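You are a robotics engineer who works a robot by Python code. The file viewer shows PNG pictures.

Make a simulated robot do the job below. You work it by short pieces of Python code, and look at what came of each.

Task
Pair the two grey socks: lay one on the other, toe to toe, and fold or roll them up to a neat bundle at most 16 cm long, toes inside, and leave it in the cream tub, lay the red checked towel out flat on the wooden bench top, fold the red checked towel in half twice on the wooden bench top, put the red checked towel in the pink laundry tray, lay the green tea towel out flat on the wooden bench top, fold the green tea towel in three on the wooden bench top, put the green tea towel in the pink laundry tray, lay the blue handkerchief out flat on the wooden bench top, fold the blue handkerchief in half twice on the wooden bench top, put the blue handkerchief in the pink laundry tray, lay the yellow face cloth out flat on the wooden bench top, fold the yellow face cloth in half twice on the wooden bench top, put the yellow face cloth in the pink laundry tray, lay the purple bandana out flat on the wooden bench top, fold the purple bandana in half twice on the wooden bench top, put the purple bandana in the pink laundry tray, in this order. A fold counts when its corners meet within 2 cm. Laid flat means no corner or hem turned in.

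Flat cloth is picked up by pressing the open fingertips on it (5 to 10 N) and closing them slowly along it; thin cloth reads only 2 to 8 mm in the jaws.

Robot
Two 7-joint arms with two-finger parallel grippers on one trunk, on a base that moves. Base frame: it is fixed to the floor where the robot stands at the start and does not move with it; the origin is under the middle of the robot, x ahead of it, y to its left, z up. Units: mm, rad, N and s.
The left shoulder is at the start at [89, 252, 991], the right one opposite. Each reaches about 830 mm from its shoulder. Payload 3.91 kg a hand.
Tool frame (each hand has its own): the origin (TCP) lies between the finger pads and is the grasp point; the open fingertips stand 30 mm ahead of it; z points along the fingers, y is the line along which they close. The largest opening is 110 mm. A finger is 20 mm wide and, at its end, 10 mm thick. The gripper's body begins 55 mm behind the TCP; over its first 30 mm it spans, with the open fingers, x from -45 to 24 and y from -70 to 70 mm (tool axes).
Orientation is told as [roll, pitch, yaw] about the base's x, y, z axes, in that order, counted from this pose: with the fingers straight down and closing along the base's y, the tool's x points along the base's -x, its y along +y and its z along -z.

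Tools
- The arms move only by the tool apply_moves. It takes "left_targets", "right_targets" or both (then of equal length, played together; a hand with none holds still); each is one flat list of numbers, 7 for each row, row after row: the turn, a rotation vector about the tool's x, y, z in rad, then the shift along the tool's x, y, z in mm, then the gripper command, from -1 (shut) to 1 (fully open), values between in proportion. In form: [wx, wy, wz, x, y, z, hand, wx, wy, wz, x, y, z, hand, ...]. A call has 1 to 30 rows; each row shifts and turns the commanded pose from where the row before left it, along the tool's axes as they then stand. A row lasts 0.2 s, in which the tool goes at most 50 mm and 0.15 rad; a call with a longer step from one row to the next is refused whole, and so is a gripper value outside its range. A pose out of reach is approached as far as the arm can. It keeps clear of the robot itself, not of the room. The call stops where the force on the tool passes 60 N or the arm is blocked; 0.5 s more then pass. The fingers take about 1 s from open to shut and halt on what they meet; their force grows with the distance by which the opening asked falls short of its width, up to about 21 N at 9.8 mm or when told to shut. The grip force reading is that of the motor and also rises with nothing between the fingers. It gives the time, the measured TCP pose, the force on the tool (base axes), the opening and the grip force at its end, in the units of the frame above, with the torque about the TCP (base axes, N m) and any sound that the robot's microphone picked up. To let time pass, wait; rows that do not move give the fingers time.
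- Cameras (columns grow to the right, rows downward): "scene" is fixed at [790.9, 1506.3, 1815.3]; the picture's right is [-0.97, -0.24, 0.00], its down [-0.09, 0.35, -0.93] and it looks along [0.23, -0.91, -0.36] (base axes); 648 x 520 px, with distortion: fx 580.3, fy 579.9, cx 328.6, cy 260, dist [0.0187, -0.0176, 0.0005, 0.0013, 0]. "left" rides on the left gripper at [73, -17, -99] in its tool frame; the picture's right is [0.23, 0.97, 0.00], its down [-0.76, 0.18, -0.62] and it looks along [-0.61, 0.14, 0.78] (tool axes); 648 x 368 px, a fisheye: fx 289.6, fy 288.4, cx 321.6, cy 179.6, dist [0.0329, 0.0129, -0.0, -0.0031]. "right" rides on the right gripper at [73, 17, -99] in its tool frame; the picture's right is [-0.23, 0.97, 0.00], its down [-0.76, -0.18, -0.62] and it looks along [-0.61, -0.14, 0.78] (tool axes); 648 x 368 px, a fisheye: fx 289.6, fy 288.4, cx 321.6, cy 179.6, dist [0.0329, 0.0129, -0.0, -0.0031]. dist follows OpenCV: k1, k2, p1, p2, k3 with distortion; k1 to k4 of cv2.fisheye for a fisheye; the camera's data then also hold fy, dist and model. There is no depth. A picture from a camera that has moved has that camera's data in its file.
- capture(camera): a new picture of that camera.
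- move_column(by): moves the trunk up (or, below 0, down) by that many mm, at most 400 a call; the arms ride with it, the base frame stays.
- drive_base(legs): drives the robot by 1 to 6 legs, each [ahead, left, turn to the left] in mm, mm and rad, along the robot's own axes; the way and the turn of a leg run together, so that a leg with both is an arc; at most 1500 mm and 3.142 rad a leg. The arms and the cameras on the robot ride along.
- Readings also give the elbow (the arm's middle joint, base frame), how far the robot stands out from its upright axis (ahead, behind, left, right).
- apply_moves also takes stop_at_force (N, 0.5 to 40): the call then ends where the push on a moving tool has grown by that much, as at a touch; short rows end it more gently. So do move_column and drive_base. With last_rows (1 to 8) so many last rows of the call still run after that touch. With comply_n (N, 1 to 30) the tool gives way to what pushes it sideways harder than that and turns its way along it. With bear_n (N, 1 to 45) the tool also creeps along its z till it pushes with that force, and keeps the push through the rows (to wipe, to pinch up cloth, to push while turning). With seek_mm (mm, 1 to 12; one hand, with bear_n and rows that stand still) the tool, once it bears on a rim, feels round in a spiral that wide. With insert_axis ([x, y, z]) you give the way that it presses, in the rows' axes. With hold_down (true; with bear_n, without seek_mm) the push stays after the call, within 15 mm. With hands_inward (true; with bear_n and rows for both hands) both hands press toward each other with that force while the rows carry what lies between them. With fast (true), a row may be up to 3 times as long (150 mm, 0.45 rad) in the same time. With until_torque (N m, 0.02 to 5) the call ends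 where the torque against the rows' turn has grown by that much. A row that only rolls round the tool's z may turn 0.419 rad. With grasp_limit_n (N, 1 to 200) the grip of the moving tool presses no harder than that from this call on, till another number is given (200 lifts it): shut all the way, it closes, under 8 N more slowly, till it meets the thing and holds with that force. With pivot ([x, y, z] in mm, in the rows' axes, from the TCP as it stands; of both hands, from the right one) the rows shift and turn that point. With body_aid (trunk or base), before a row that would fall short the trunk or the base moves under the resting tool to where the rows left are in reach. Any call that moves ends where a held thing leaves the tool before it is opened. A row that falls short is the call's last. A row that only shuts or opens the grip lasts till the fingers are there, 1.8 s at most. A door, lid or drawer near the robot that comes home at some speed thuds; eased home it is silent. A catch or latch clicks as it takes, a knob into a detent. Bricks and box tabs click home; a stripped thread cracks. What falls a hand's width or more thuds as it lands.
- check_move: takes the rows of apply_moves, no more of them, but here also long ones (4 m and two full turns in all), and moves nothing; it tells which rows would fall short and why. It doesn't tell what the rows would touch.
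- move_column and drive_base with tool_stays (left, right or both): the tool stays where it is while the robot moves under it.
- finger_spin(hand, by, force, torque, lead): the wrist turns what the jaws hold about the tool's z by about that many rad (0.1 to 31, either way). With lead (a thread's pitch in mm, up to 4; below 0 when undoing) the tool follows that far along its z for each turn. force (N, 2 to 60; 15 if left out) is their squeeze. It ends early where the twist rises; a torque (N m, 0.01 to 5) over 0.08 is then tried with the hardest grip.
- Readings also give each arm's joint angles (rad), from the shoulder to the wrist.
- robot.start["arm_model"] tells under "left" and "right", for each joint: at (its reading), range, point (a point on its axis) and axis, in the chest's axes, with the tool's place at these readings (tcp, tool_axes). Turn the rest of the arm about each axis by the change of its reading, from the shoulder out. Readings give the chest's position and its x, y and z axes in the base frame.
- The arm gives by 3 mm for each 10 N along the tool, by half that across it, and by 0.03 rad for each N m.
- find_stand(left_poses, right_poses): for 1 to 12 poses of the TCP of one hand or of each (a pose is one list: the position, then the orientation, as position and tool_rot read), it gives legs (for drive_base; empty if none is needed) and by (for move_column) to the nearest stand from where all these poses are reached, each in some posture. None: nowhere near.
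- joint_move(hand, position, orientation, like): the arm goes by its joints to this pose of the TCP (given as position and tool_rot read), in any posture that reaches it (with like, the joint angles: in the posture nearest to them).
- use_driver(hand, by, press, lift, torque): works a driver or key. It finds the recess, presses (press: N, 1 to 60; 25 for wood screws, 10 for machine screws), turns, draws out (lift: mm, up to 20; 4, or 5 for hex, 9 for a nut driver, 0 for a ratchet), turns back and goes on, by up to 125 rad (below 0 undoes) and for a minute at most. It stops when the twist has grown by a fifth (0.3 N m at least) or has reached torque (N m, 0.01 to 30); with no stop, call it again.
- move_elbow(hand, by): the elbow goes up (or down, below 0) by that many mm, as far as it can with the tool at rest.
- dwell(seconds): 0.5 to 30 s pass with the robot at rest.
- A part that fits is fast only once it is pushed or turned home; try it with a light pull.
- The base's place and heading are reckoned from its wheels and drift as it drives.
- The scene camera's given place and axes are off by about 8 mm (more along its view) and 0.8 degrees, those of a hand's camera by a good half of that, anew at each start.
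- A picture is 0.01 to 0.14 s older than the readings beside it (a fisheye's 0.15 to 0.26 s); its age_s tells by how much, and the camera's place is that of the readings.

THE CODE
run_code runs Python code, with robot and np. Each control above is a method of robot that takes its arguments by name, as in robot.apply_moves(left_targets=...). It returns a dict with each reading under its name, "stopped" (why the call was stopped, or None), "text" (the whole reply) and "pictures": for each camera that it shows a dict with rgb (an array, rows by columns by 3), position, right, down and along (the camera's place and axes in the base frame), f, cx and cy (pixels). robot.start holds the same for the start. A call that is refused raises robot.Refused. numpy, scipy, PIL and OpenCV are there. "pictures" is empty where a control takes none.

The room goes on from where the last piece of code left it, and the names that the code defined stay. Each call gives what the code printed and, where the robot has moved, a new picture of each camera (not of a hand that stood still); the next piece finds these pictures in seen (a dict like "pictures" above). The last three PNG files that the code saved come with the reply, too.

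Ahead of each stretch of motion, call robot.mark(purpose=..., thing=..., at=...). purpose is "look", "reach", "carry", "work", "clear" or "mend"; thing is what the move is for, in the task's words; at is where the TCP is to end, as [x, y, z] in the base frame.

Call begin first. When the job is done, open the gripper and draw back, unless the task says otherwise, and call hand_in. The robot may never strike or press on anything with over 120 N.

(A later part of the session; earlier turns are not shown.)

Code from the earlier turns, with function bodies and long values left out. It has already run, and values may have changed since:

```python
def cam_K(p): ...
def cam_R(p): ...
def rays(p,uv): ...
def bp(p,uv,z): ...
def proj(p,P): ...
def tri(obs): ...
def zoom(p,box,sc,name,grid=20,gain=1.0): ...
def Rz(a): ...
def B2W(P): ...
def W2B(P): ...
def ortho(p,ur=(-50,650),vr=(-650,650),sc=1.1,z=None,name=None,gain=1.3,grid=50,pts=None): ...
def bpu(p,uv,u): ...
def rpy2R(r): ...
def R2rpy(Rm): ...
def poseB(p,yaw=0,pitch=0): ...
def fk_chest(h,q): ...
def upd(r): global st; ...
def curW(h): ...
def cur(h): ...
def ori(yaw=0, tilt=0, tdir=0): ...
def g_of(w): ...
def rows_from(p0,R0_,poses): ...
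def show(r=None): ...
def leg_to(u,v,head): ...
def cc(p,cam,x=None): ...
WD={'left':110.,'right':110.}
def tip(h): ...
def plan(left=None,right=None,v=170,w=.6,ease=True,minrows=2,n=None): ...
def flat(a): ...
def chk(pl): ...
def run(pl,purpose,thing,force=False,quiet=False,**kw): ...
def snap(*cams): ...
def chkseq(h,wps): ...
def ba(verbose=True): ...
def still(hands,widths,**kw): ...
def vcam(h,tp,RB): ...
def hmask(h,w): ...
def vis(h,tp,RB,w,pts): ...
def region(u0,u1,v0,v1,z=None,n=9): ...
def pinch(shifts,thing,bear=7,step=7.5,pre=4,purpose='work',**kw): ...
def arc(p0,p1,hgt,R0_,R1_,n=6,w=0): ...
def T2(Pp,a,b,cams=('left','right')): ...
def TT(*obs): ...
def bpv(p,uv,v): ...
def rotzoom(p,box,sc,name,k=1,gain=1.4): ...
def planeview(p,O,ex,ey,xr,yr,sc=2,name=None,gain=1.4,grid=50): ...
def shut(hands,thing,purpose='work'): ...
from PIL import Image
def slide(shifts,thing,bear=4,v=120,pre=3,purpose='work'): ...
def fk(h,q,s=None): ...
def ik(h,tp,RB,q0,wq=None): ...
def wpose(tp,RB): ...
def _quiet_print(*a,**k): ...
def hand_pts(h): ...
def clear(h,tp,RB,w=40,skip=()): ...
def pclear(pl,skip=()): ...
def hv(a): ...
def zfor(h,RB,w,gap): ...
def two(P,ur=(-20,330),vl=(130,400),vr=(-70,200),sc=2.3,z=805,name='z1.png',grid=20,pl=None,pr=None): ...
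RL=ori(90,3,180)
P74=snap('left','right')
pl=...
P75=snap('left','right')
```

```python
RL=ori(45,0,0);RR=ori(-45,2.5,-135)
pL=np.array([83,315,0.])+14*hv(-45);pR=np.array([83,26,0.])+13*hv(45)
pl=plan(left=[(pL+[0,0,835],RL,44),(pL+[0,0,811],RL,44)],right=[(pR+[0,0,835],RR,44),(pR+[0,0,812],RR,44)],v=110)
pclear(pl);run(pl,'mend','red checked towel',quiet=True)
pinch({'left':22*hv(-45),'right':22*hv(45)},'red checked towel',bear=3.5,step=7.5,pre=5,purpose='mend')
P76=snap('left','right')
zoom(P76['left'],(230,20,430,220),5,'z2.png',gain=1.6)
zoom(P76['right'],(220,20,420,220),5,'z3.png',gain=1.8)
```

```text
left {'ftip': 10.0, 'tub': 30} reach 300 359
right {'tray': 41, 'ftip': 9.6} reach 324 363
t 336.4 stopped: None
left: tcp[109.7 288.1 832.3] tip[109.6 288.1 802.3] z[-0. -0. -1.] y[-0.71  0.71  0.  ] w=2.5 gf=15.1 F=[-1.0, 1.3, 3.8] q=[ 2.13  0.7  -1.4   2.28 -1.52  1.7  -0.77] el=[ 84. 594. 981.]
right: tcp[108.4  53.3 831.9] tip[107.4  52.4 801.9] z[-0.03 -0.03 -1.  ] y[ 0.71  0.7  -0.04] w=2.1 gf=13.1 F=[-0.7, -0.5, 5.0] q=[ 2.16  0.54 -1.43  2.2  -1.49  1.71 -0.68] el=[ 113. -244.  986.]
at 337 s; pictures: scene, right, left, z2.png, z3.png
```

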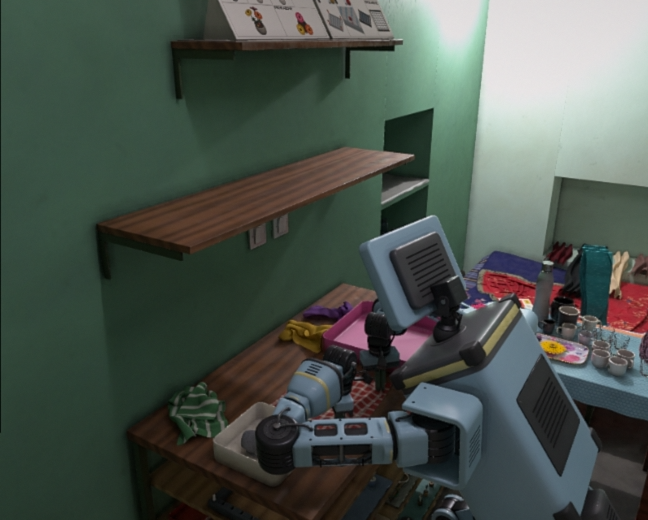

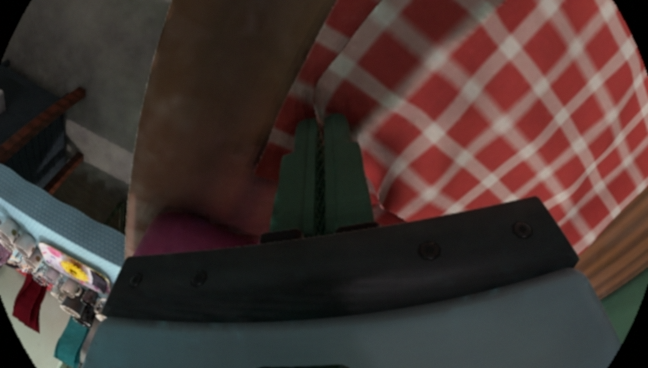

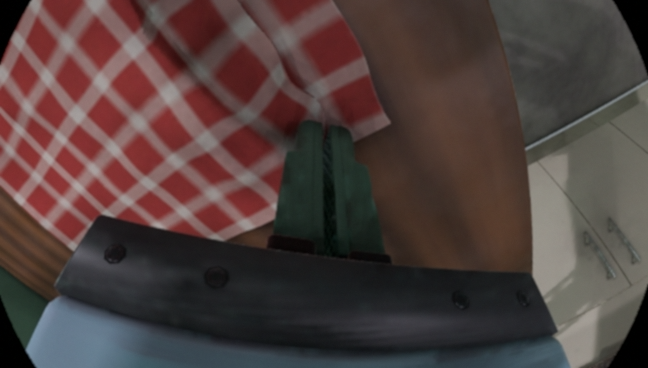

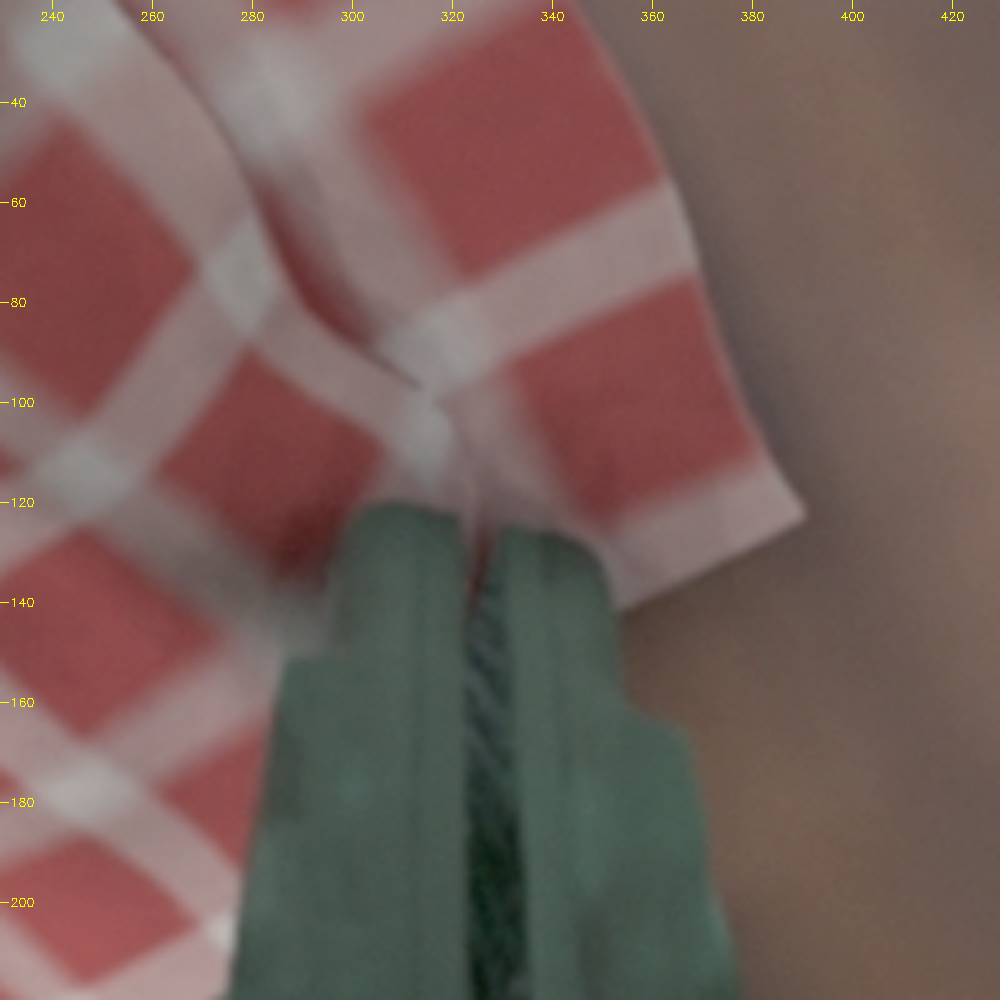

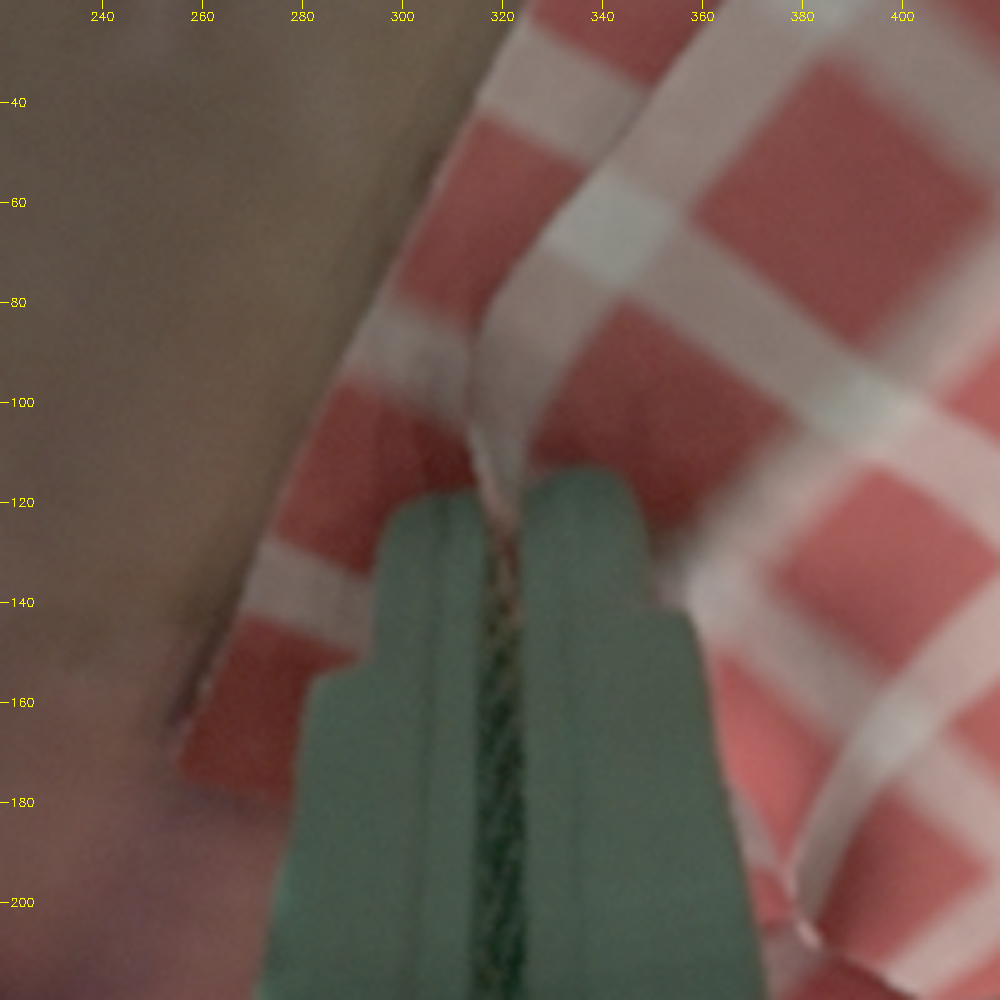

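```python
RL=ori(45,8,-135);RR=ori(-45,8,135)
pl=plan(left=[((148,284,850),RL),((215,273,940),ori(58,14,-125)),((158,272,886),ori(52,10,-130)),((113,272,839),RL)],
        right=[((148,48,850),RR),((227,35,940),ori(-58,14,125)),((170,34.5,886),ori(-52,10,130)),((126,34.5,839),RR)],v=140)
pclear(pl);run(pl,'mend','red checked towel')
P77=snap('left','right')
two(P77,ur=(30,380),vl=(150,380),vr=(-30,200),sc=2.6,z=803,grid=20)
```

```text
left {'ftip': 6.5, 'tub': 25} reach 327 470
right {'tray': 40, 'ftip': 5.9} reach 349 483
rows 14
t 339.8 stopped: None
left: tcp[115.2 276.  868.7] tip[112.3 273.1 839. ] z[-0.1  -0.1  -0.99] y[-0.71  0.71 -0.  ] w=2.3 gf=15.5 F=[0.2, 0.0, -0.4] q=[ 2.23  0.7  -1.39  2.19 -1.33  1.63 -0.85] el=[  82.  597. 1006.]
right: tcp[127.1  32.2 868.1] tip[124.1  35.1 838.4] z[-0.1   0.1  -0.99] y[ 0.71  0.71 -0.  ] w=2.1 gf=13.7 F=[-0.4, 0.9, -0.9] q=[ 2.22  0.67 -1.39  2.14 -1.34  1.64 -0.86] el=[  91. -286. 1005.]
at 340 s; pictures: scene, right, left, z1.png
```

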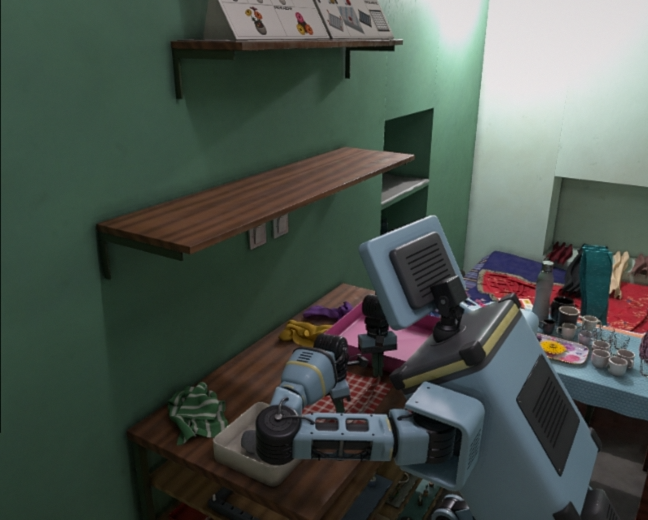

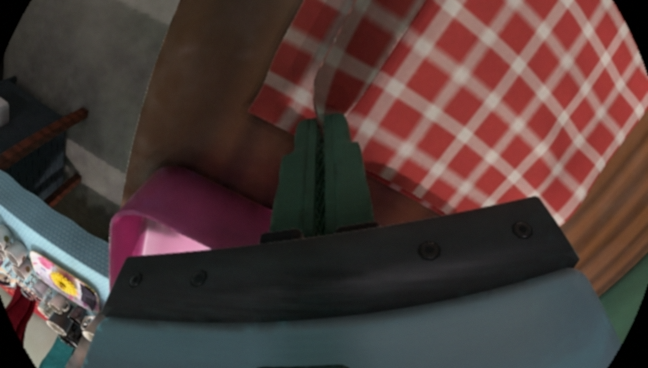

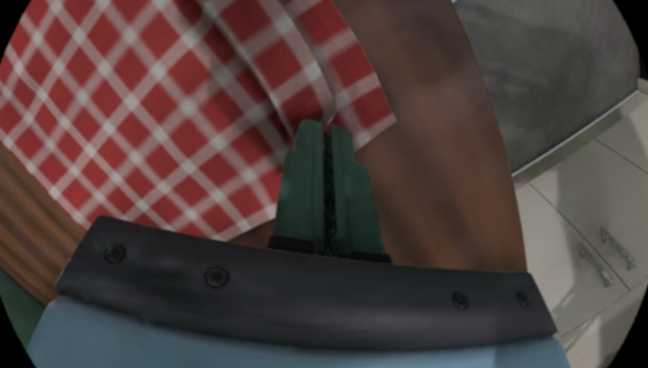

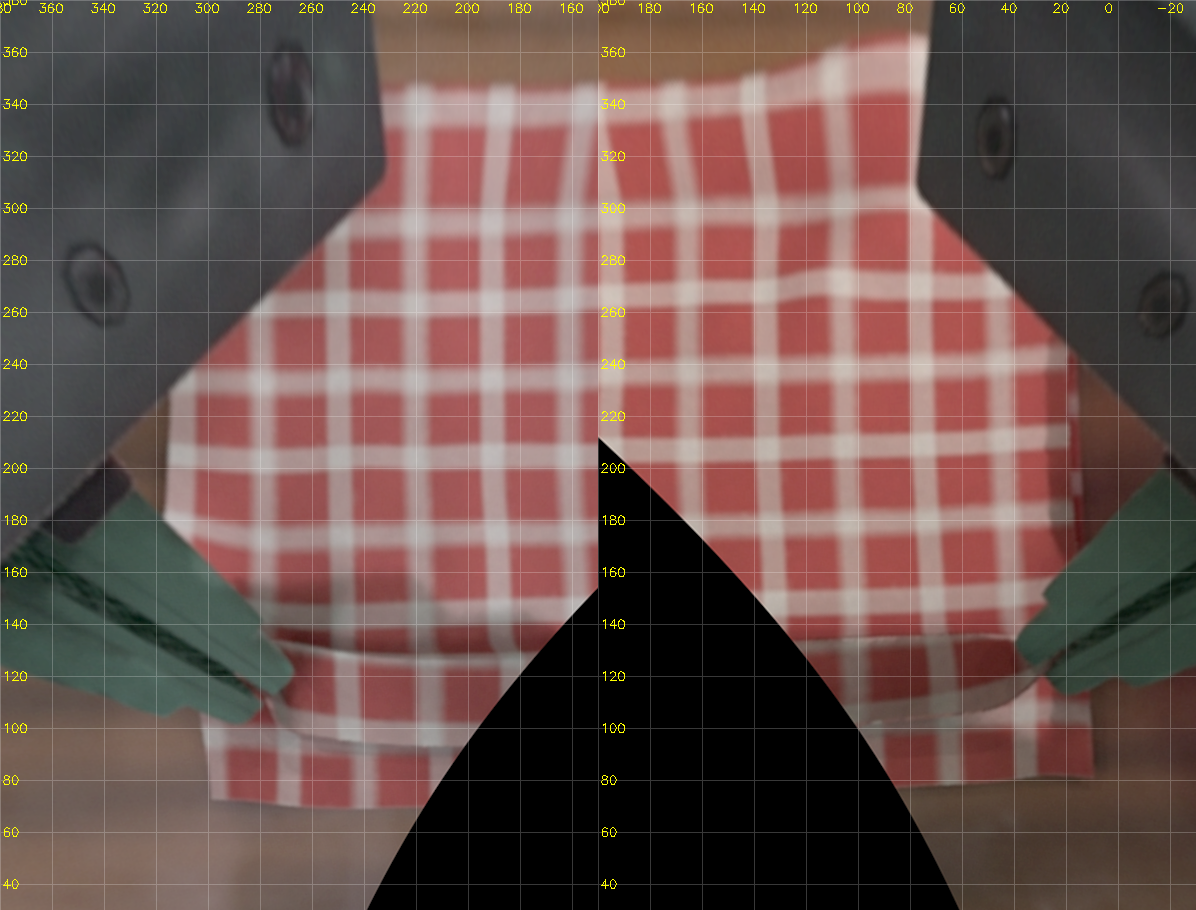

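```python
RL=ori(45,4,-135);RR=ori(-45,4,135)
pl=plan(left=[((103,272,820),RL),((98,272,809),RL)],right=[((114,36,820),RR),((108,36,809),RR)],v=70)
run(pl,'mend','red checked towel',quiet=True);show()
tl=tip('left');tr=tip('right')
pl=plan(left=[(tl+16*hv(135)+[0,0,2],None,40),(tl+20*hv(135)+[0,0,40],None,40),((150,270,940),ori(30,5,-135),44)],
        right=[(tr+16*hv(-135)+[0,0,2],None,40),(tr+20*hv(-135)+[0,0,40],None,40),((110,60,930),ori(-70,5,135),44)],v=130)
pclear(pl);run(pl,'clear','red checked towel')
P78=snap('left','right')
two(P78,ur=(30,380),vl=(150,380),vr=(-30,200),sc=2.6,z=804,grid=20)
```

```text
t 341.4 stopped: None
left: tcp[100.2 271.8 837.6] tip[ 98.7 270.3 807.7] z[-0.05 -0.05 -1.  ] y[-0.71  0.71  0.  ] w=2.3 gf=15.2 F=[0.5, 0.6, 1.3] q=[ 2.2   0.68 -1.44  2.28 -1.45  1.62 -0.76] el=[ 84. 589. 994.]
right: tcp[110.3  33.5 838.7] tip[108.8  35.2 808.8] z[-0.05  0.06 -1.  ] y[0.71 0.71 0.  ] w=2.1 gf=13.6 F=[0.3, 0.0, 0.1] q=[ 2.19  0.66 -1.44  2.23 -1.45  1.62 -0.77] el=[  96. -280.  995.]
left {'ftip': 6.0, 'tub': 34} reach 309 407
right {'tray': 30, 'ftip': 7.0} reach 320 380
rows 10
t 343.9 stopped: None
left: tcp[150.2 272.3 971.9] tip[148.5 270.5 942. ] z[-0.06 -0.06 -1.  ] y[-0.5   0.87 -0.02] w=44.2 gf=0.2 F=[-0.4, 0.1, 0.8] q=[ 2.44  0.61 -1.33  1.96 -1.16  1.78 -1.19] el=[  87.  571. 1070.]
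right: tcp[112.4  58.8 959. ] tip[110.5  60.4 929.1] z[-0.06  0.05 -1.  ] y[ 0.94  0.35 -0.04] w=44.4 gf=0.1 F=[0.6, 0.0, 0.5] q=[ 2.45  0.55 -1.34  2.07 -1.14  1.72 -0.33] el=[ 101. -248. 1076.]
at 344 s; pictures: scene, right, left, z1.png
```

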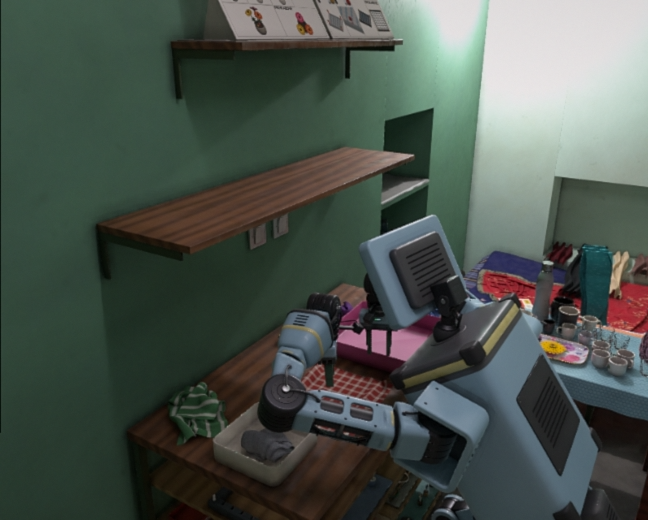

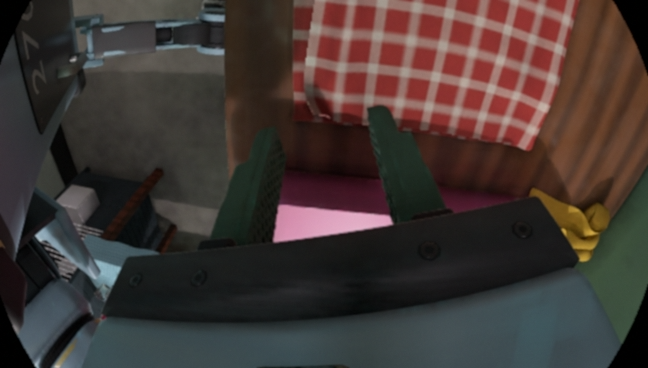

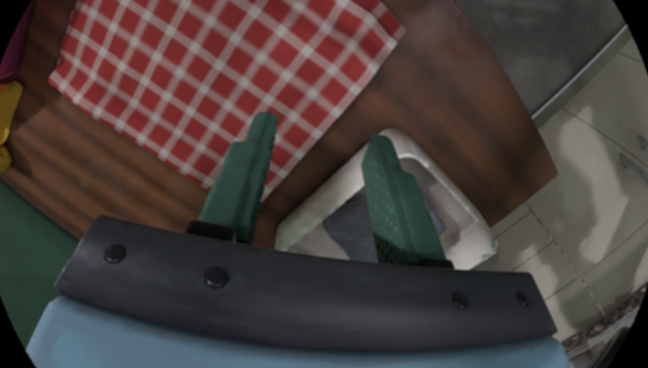

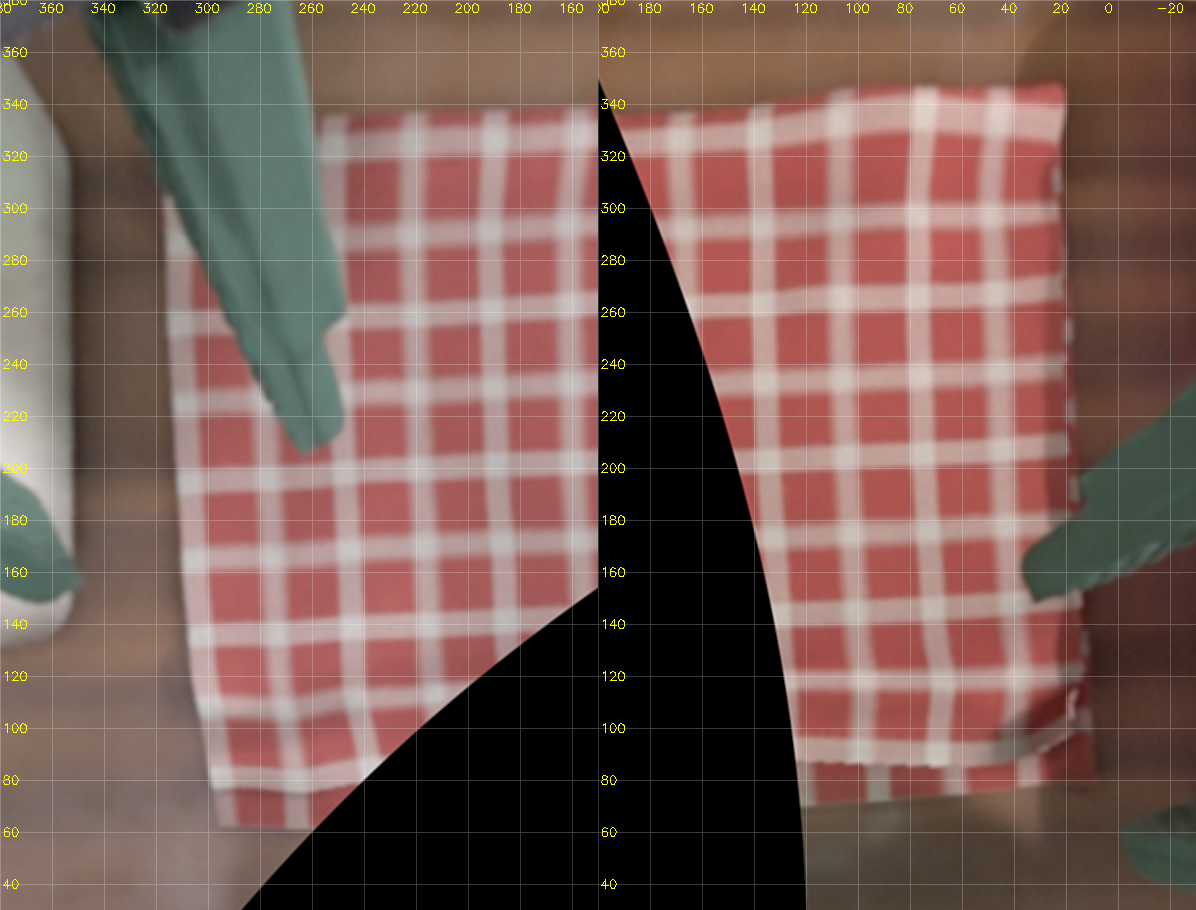

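```python
zoom(P78['right'],(270,50,370,150),9,'z1.png',gain=2,grid=10)
zoom(P78['left'],(340,0,430,80),9,'z2.png',gain=1.7,grid=10)
ortho(cc(P78['left'],'left'),ur=(30,380),vr=(-30,380),sc=2.2,name='z3.png',z=804,gain=1.6,grid=20);
for h in('left','right'): print(W2B(cc(P78[h],h)['position']).round())
```

```text
[ 101.  229. 1071.]
[ 108.  126. 1064.]
at 344 s; pictures: z1.png, z2.png, z3.png
```

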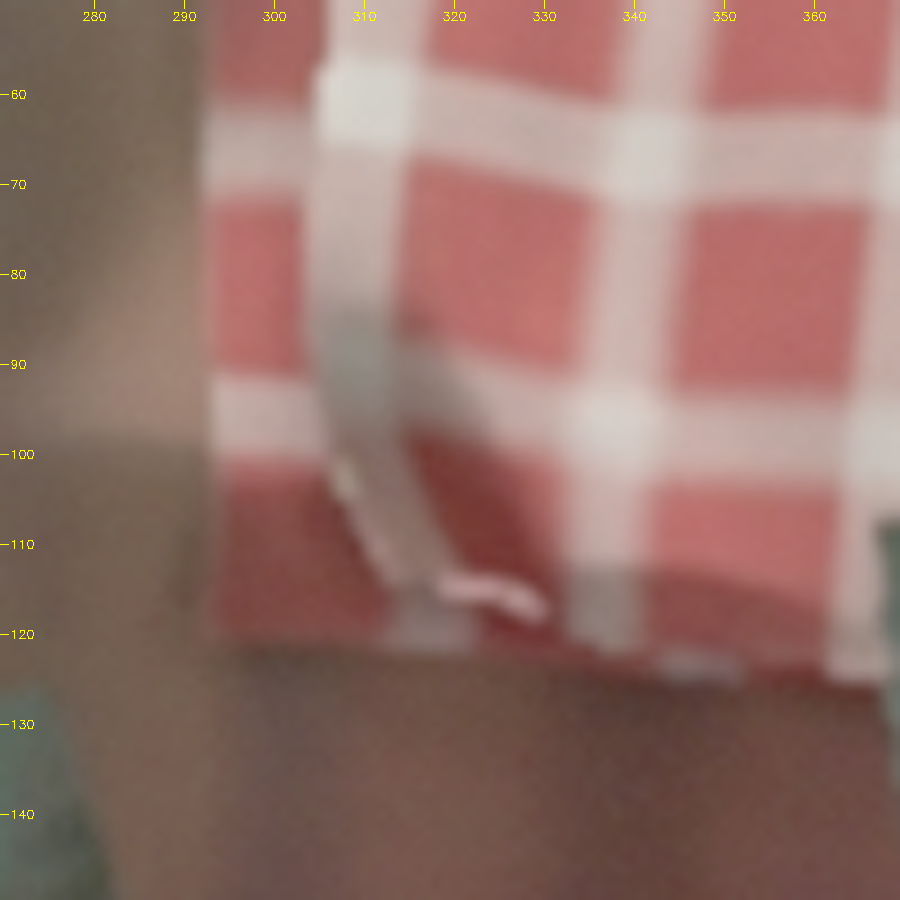

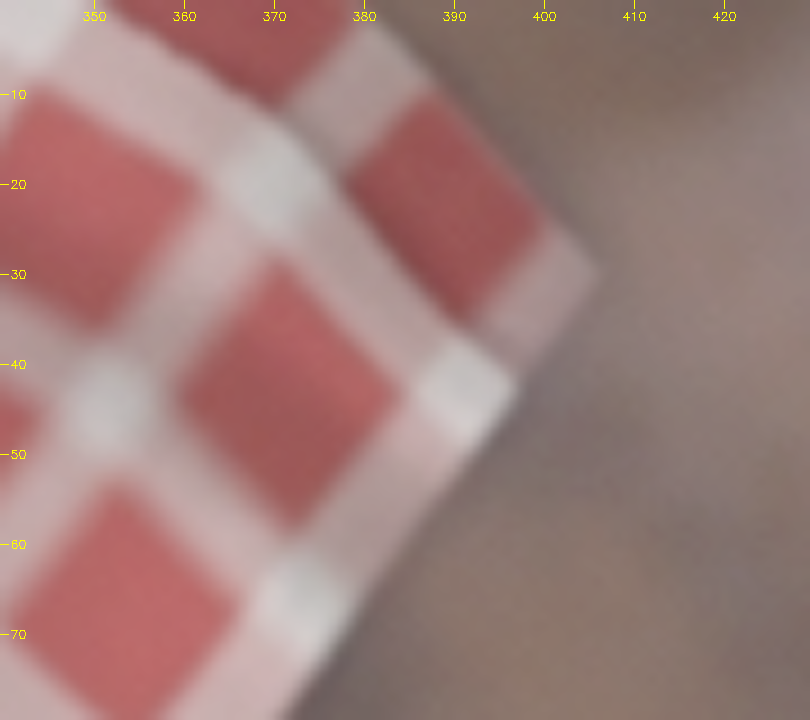

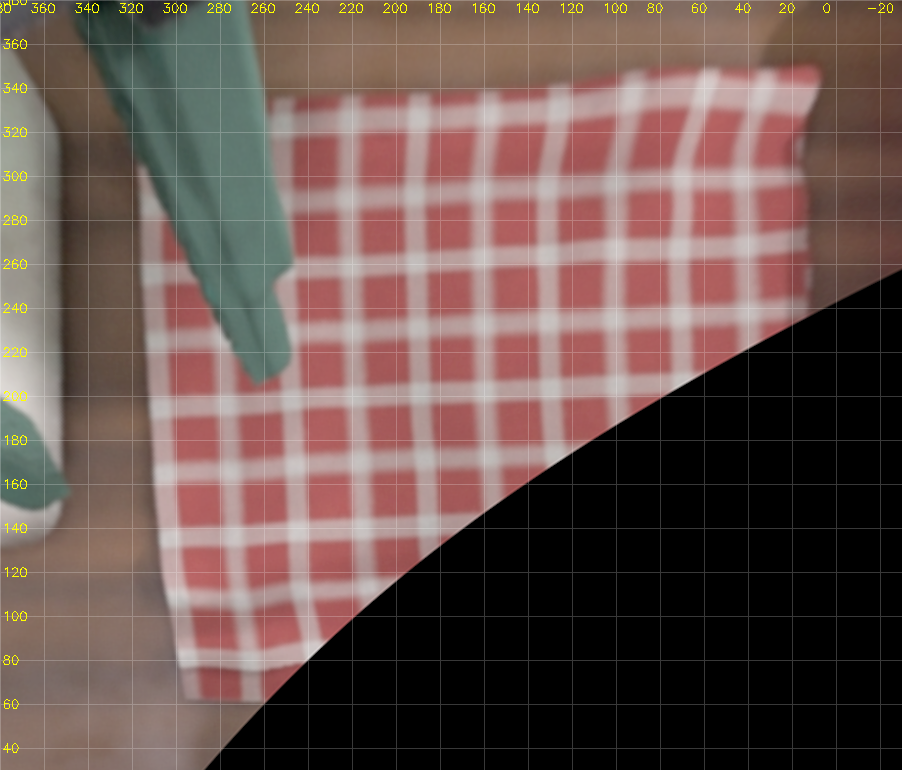

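```python
RR=ori(-60,0,0)
pl=plan(right=[((120,47,850),RR,4),((117,43,814),RR,0),((105,30,807),RR,0),((97,22,804.5),RR,0)],v=90)
pclear(pl);run(pl,'work','red checked towel')
robot.mark(purpose='work',thing='red checked towel',at=flat(curW('right')[0]))
still(['right'],[0,0,0],bear_n=4)
pl=plan(right=[((96,21,830),RR,0),((100,70,885),ori(-85,0,0),20)],v=150)
run(pl,'clear','red checked towel',quiet=True)
P79=snap('right')
zoom(P79['right'],(260,60,400,200),6.5,'z1.png',gain=2,grid=10)
ortho(cc(P79['right'],'right'),ur=(50,170),vr=(-20,120),sc=5,name='z2.png',z=803,gain=1.6,grid=10);
```

```text
right {'tray': 30, 'ftip': 3.5} reach 313 380
rows 10
t 346.3 stopped: None
left: tcp[150.3 272.5 971.7] tip[148.5 270.5 941.8] z[-0.06 -0.06 -1.  ] y[-0.5   0.87 -0.03] w=44.2 gf=0.0 F=[-0.3, 0.4, -1.3] q=[ 2.45  0.61 -1.32  1.96 -1.16  1.79 -1.19] el=[  89.  572. 1069.]
right: tcp[ 96.7  21.2 835. ] tip[ 96.9  21.5 805. ] z[ 0.01  0.01 -1.  ] y[0.87 0.49 0.01] w=0.3 gf=16.6 F=[0.7, -0.5, 0.1] q=[ 2.26  0.68 -1.5   2.32 -1.48  1.61 -0.44] el=[  92. -287. 1012.]
t 347.1 stopped: None
left: tcp[150.2 272.4 971.8] tip[148.4 270.5 941.9] z[-0.06 -0.06 -1.  ] y[-0.5   0.87 -0.03] w=44.2 gf=0.1 F=[1.0, -0.1, -0.5] q=[ 2.45  0.61 -1.32  1.96 -1.16  1.79 -1.19] el=[  89.  572. 1069.]
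right: tcp[ 97.7  21.8 832.8] tip[ 97.9  22.1 802.8] z[ 0.01  0.01 -1.  ] y[0.87 0.49 0.01] w=0.3 gf=16.7 F=[0.0, -1.0, 2.8] q=[ 2.25  0.68 -1.51  2.32 -1.49  1.61 -0.44] el=[  93. -287. 1004.]
at 349 s; pictures: scene, right, z1.png, z2.png
```

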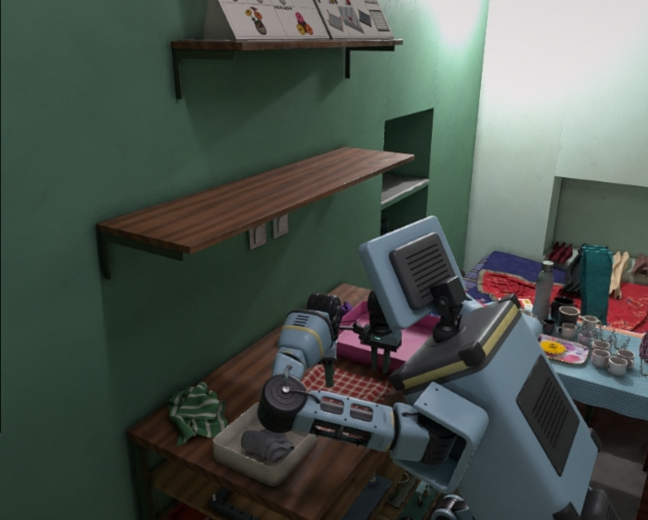

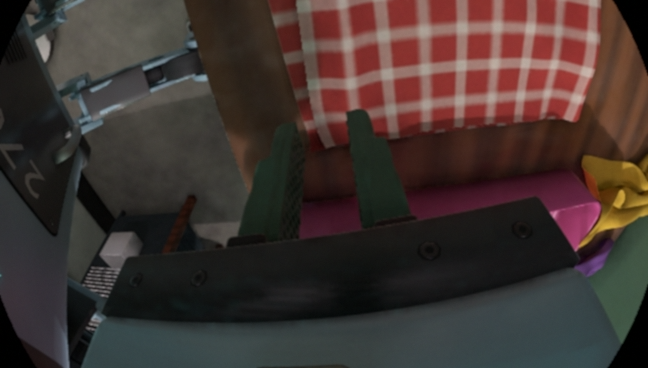

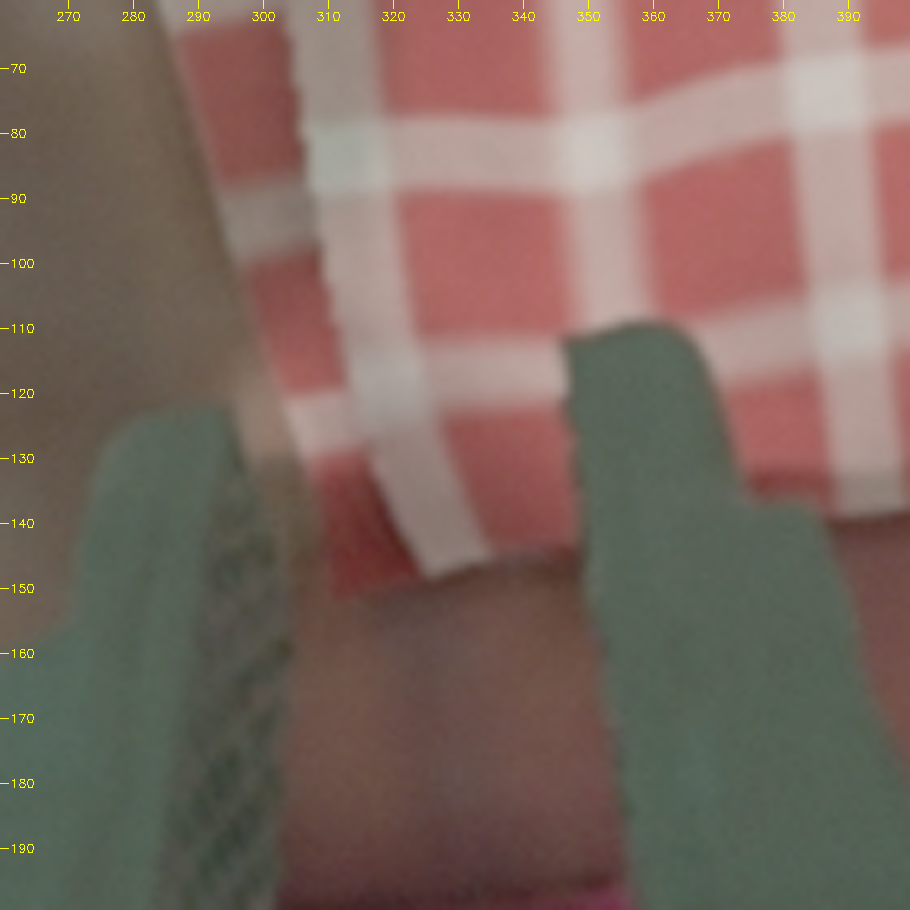

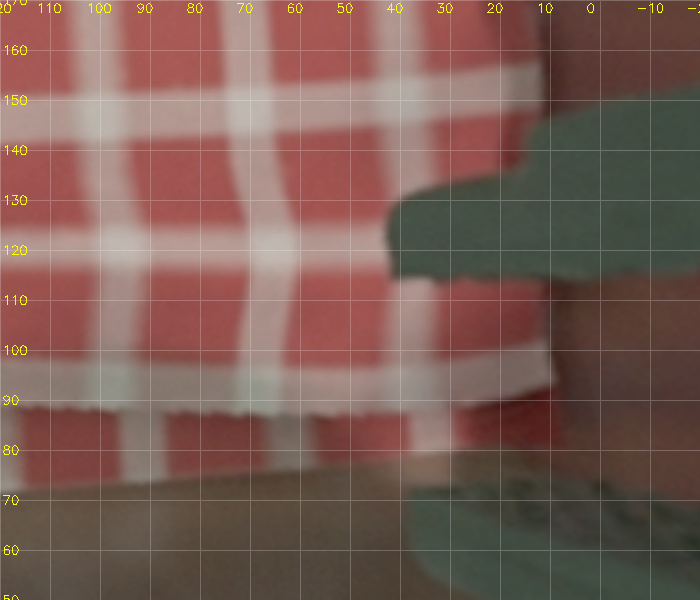

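```python
def fold2wp(yl,yr):
    L=[((260,290,900),ori((30+yl)/2,0,0),46),((312,295,845),ori(yl,3,-90),46),((312,295,812),ori(yl,3,-90),46),((312,272,803),None,0),((316,170,905),ori(yl,5,-60),0),((321,63,812),ori(yl,8,-50),0)]
    R=[((100,180,900),ori((-85+yr)/2,0,0),46),((92,280,845),ori(yr,3,-90),46),((92,280,812),ori(yr,3,-90),46),((92,257,803),None,0),((97,158,905),ori(yr,0,0),0),((103,55,812),ori(yr,5,90),0)]
    return dict(left=L,right=R)
for yl,yr in((3,3),(183,-177),(183,3),(3,-177)):
    pl=plan(**fold2wp(yl,yr),v=200,w=.7);print(yl,yr,pl['N'],chk(pl)[:330])
pclear(pl)
```

```text
3 3 25 every row is in reach
183 -177 33 every row is in reach
183 3 33 every row is in reach
3 -177 25 every row is in reach
left {'ftip': 1.5, 'tub': 6} reach 410 583
right {'tray': 38, 'ftip': 1.5, 'tub': 26} reach 325 489
at 349 s; pictures: scene
```

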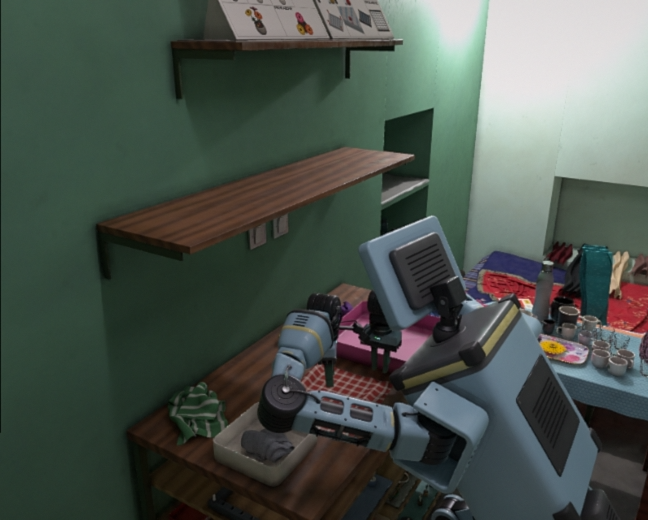

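```python
RL=ori(3,3,-87);RR=ori(3,3,-87)
pl=plan(left=[((250,285,915),ori(14,2,-90),44),((310,294,855),RL,44)],right=[((98,185,905),ori(-40,2,-90),40),((92,279,855),RR,44)],v=200,w=.7)
pclear(pl);run(pl,'reach','red checked towel')
P80=snap('left','right')
a=ortho(cc(P80['left'],'left'),ur=(240,380),vr=(230,370),sc=4,gain=1.6,grid=10,z=804)
b=ortho(cc(P80['right'],'right'),ur=(30,170),vr=(210,350),sc=4,gain=1.4,grid=10,z=803)
Image.fromarray(np.hstack([a,b])).save('z1.png')
```

```text
left {'ftip': 52.3, 'tub': 18} reach 410 514
right {'ftip': 52.3, 'tub': 44} reach 360 490
rows 13
t 352.2 stopped: None
left: tcp[310.5 297.4 884.5] tip[310.4 295.9 854.5] z[-0.   -0.05 -1.  ] y[-0.06  1.   -0.05] w=44.2 gf=0.0 F=[0.1, 0.5, 0.1] q=[ 2.31  0.51 -1.48  1.47 -1.46  1.68 -2.12] el=[ 113.  540. 1027.]
right: tcp[ 92.2 281.7 884.9] tip[ 92.4 280.2 854.9] z[ 0.01 -0.05 -1.  ] y[-0.05  1.   -0.05] w=43.5 gf=0.0 F=[0.8, -0.1, -0.3] q=[ 2.36 -0.18 -1.45  1.6  -1.41  1.7  -1.39] el=[ 129.  -11. 1044.]
at 352 s; pictures: scene, right, left, z1.png
```

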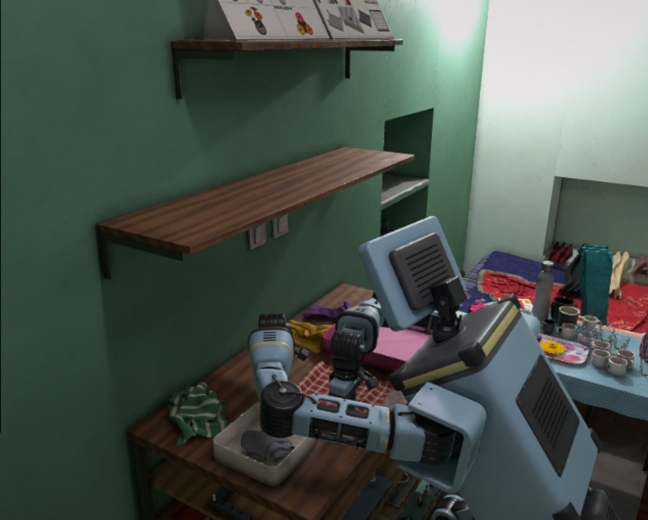

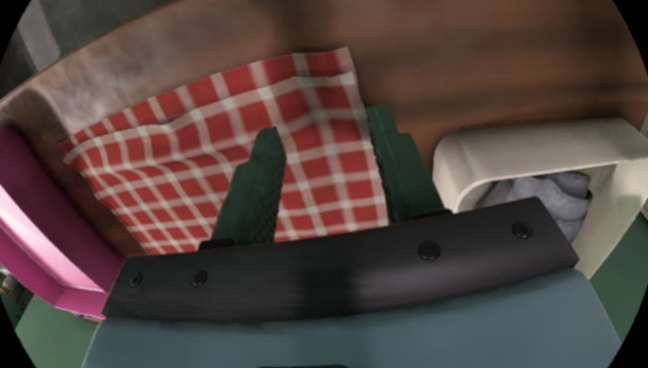

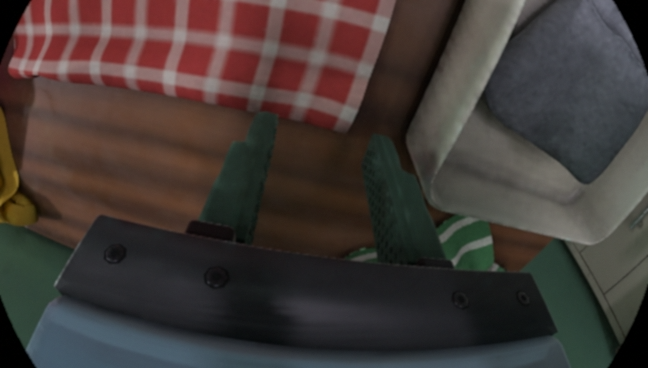

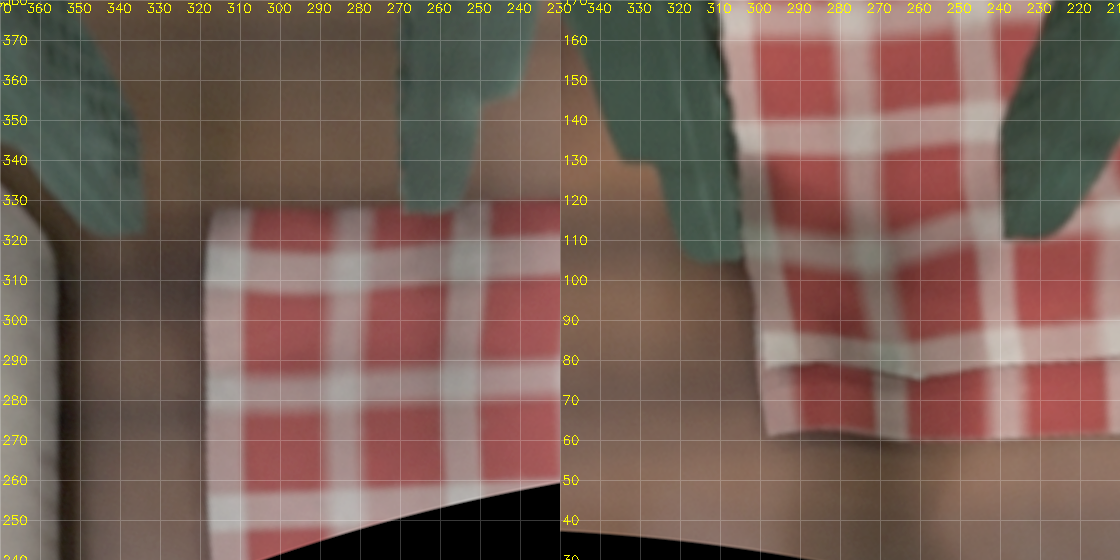

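```python
RR=ori(-89,2.5,1)
pl=plan(right=[((80,285,838),ori(-60,2,0),22),((77.5,285,822),RR,17),((77.5,285,809),RR,17)],v=90,w=.7)
pclear(pl);run(pl,'mend','red checked towel')
def nudge(h,sv,w1,thing,bear=6,n=2,pre=4,purpose='mend'):
    d=cur(h)[1].T@np.array(sv,float)/n;w0=WD[h]
    rows=[[0]*6+[g_of(w0)]]*pre+[[0,0,0,*d,g_of(w0+(w1-w0)*(i+1)/n)] for i in range(n)]+[[0]*6+[g_of(w1)]]
    robot.mark(purpose=purpose,thing=thing,at=flat(B2W(cur(h)[0]+np.array(sv))));WD[h]=w1
    upd(robot.apply_moves(**{h+'_targets':flat(rows)},bear_n=bear));show()
nudge('right',(-6.5,0,0),4,'red checked towel')
P81=snap('right')
pl=plan(right=[((70,285,822),RR,8),((88,281,850),ori(-20,2,-80),40)],v=110,w=.72)
run(pl,'clear','red checked towel',quiet=True)
P82=snap('right','left')
ortho(cc(P82['right'],'right'),ur=(30,260),vr=(120,350),sc=4,gain=1.4,grid=10,z=803,name='z1.png');
zoom(P81['right'],(230,20,430,220),4,'z2.png',gain=1.6)
```

```text
right {'ftip': 7.2, 'tub': 42} reach 466 490
rows 14
t 355.5 stopped: None
left: tcp[310.4 297.4 884.8] tip[310.3 295.9 854.8] z[-0.   -0.05 -1.  ] y[-0.06  1.   -0.05] w=44.2 gf=0.1 F=[0.6, -0.2, -0.5] q=[ 2.31  0.51 -1.48  1.47 -1.46  1.68 -2.12] el=[ 113.  540. 1027.]
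right: tcp[ 75.8 284.  838.2] tip[ 77.  284.  808.2] z[ 0.04  0.   -1.  ] y[1.   0.02 0.04] w=17.4 gf=0.0 F=[0.5, 0.8, -0.1] q=[ 2.37 -0.16 -1.59  1.71 -1.45  1.52  0.28] el=[ 134.  -17. 1045.]
t 357.2 stopped: None
left: tcp[310.4 297.4 884.6] tip[310.3 295.9 854.6] z[-0.   -0.05 -1.  ] y[-0.06  1.   -0.05] w=44.2 gf=0.0 F=[-0.4, 0.0, -0.4] q=[ 2.31  0.51 -1.48  1.47 -1.46  1.68 -2.12] el=[ 113.  540. 1027.]
right: tcp[ 71.4 283.2 833.2] tip[ 72.8 283.2 803.2] z[ 0.05  0.   -1.  ] y[1.   0.02 0.05] w=5.2 gf=4.1 F=[1.2, -0.7, 5.4] q=[ 2.36 -0.17 -1.6   1.73 -1.47  1.51  0.3 ] el=[ 132.  -15. 1040.]
at 360 s; pictures: scene, right, z1.png, z2.png
```

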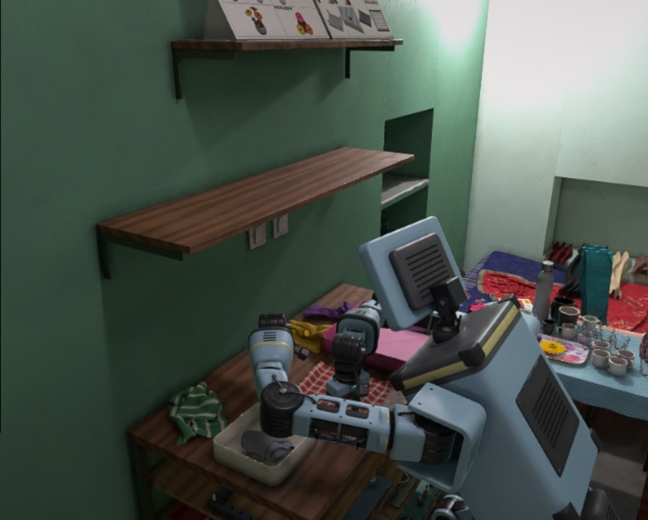

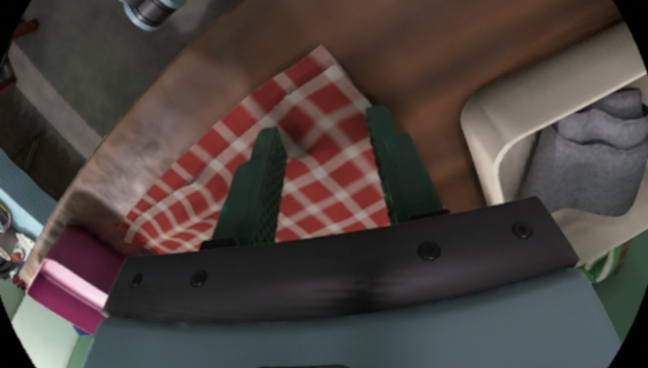

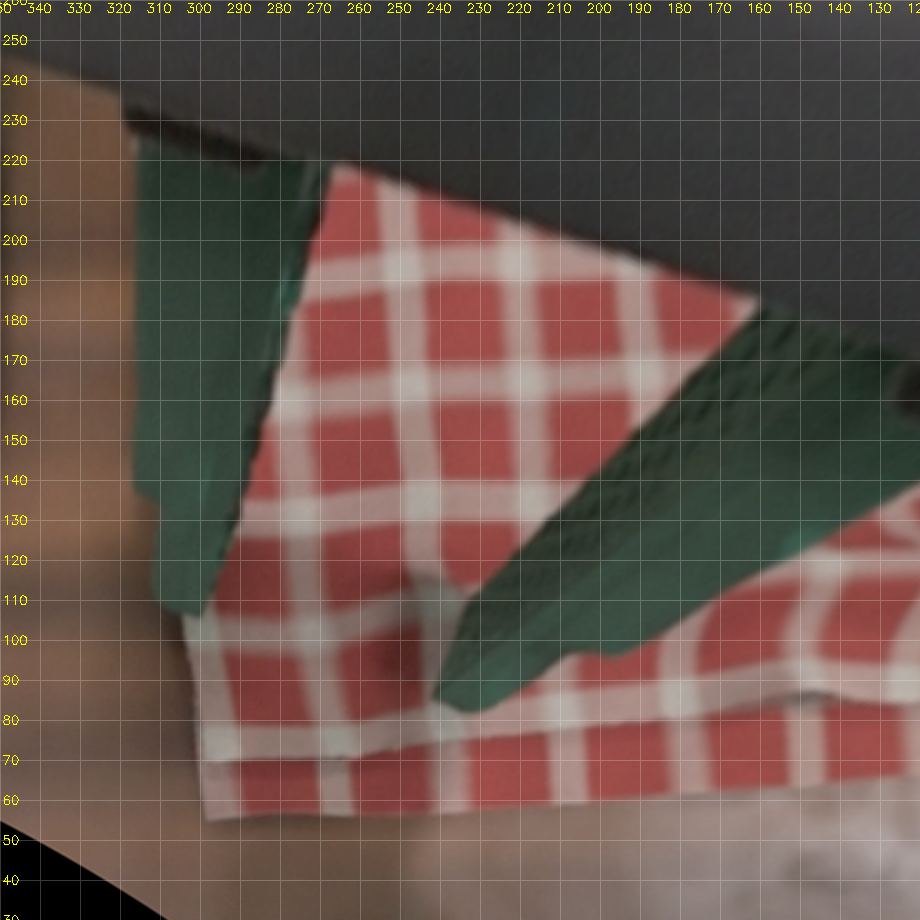

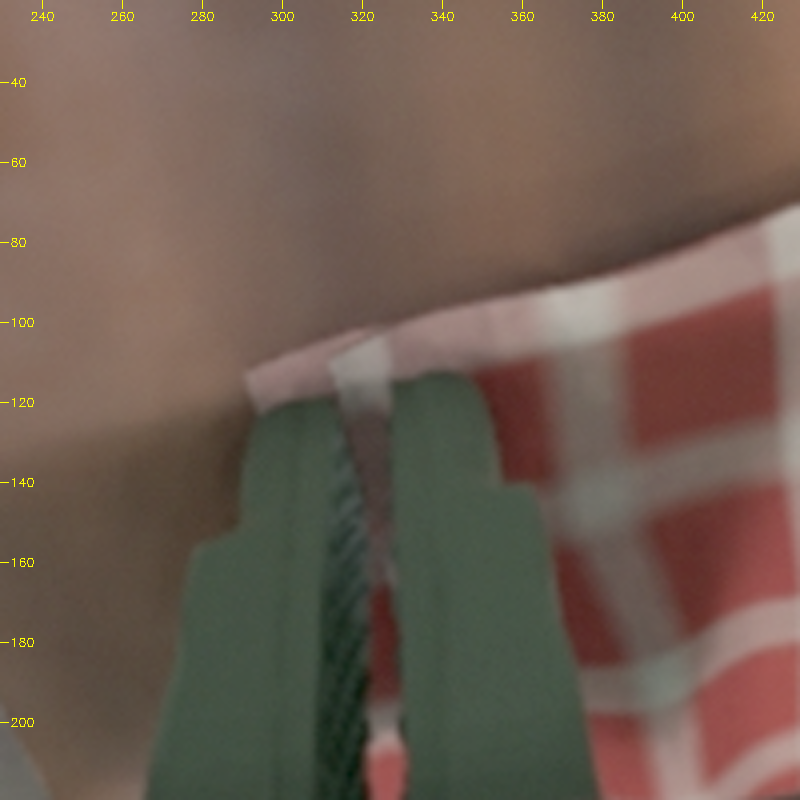

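```python
ortho(cc(P82['left'],'left'),ur=(240,380),vr=(-20,370),sc=2.6,gain=1.6,grid=10,z=804,name='z1.png');
RL=ori(3,3,-87);RR=ori(3,3,-87)
pl=plan(left=[((310,297,830),RL,44),((310,297,810),RL,44)],right=[((85,280,828),RR,44),((85,280,810),RR,44)],v=90,w=.7)
pclear(pl);run(pl,'reach','red checked towel',quiet=True)
pinch({'left':22*hv(-87),'right':22*hv(-87)},'red checked towel',bear=7,step=7.5,pre=4)
P83=snap('left','right')
```

```text
left {'ftip': 7.3, 'tub': 5} reach 508 515
right {'ftip': 7.3, 'tub': 23} reach 481 485
t 364.6 stopped: None
left: tcp[310.3 277.1 831.5] tip[310.4 275.6 801.5] z[ 0.01 -0.05 -1.  ] y[-0.05  1.   -0.05] w=14.4 gf=19.4 F=[-1.3, 2.9, 5.2] q=[ 2.22  0.48 -1.51  1.48 -1.53  1.6  -2.09] el=[122. 529. 998.]
right: tcp[ 85.7 259.5 832.3] tip[ 85.9 258.1 802.3] z[ 0.01 -0.05 -1.  ] y[-0.05  1.   -0.05] w=3.1 gf=20.8 F=[1.9, 0.9, 5.8] q=[ 2.26 -0.11 -1.53  1.73 -1.5   1.64 -1.35] el=[ 140.  -34. 1015.]
at 365 s; pictures: scene, right, left, z1.png
```

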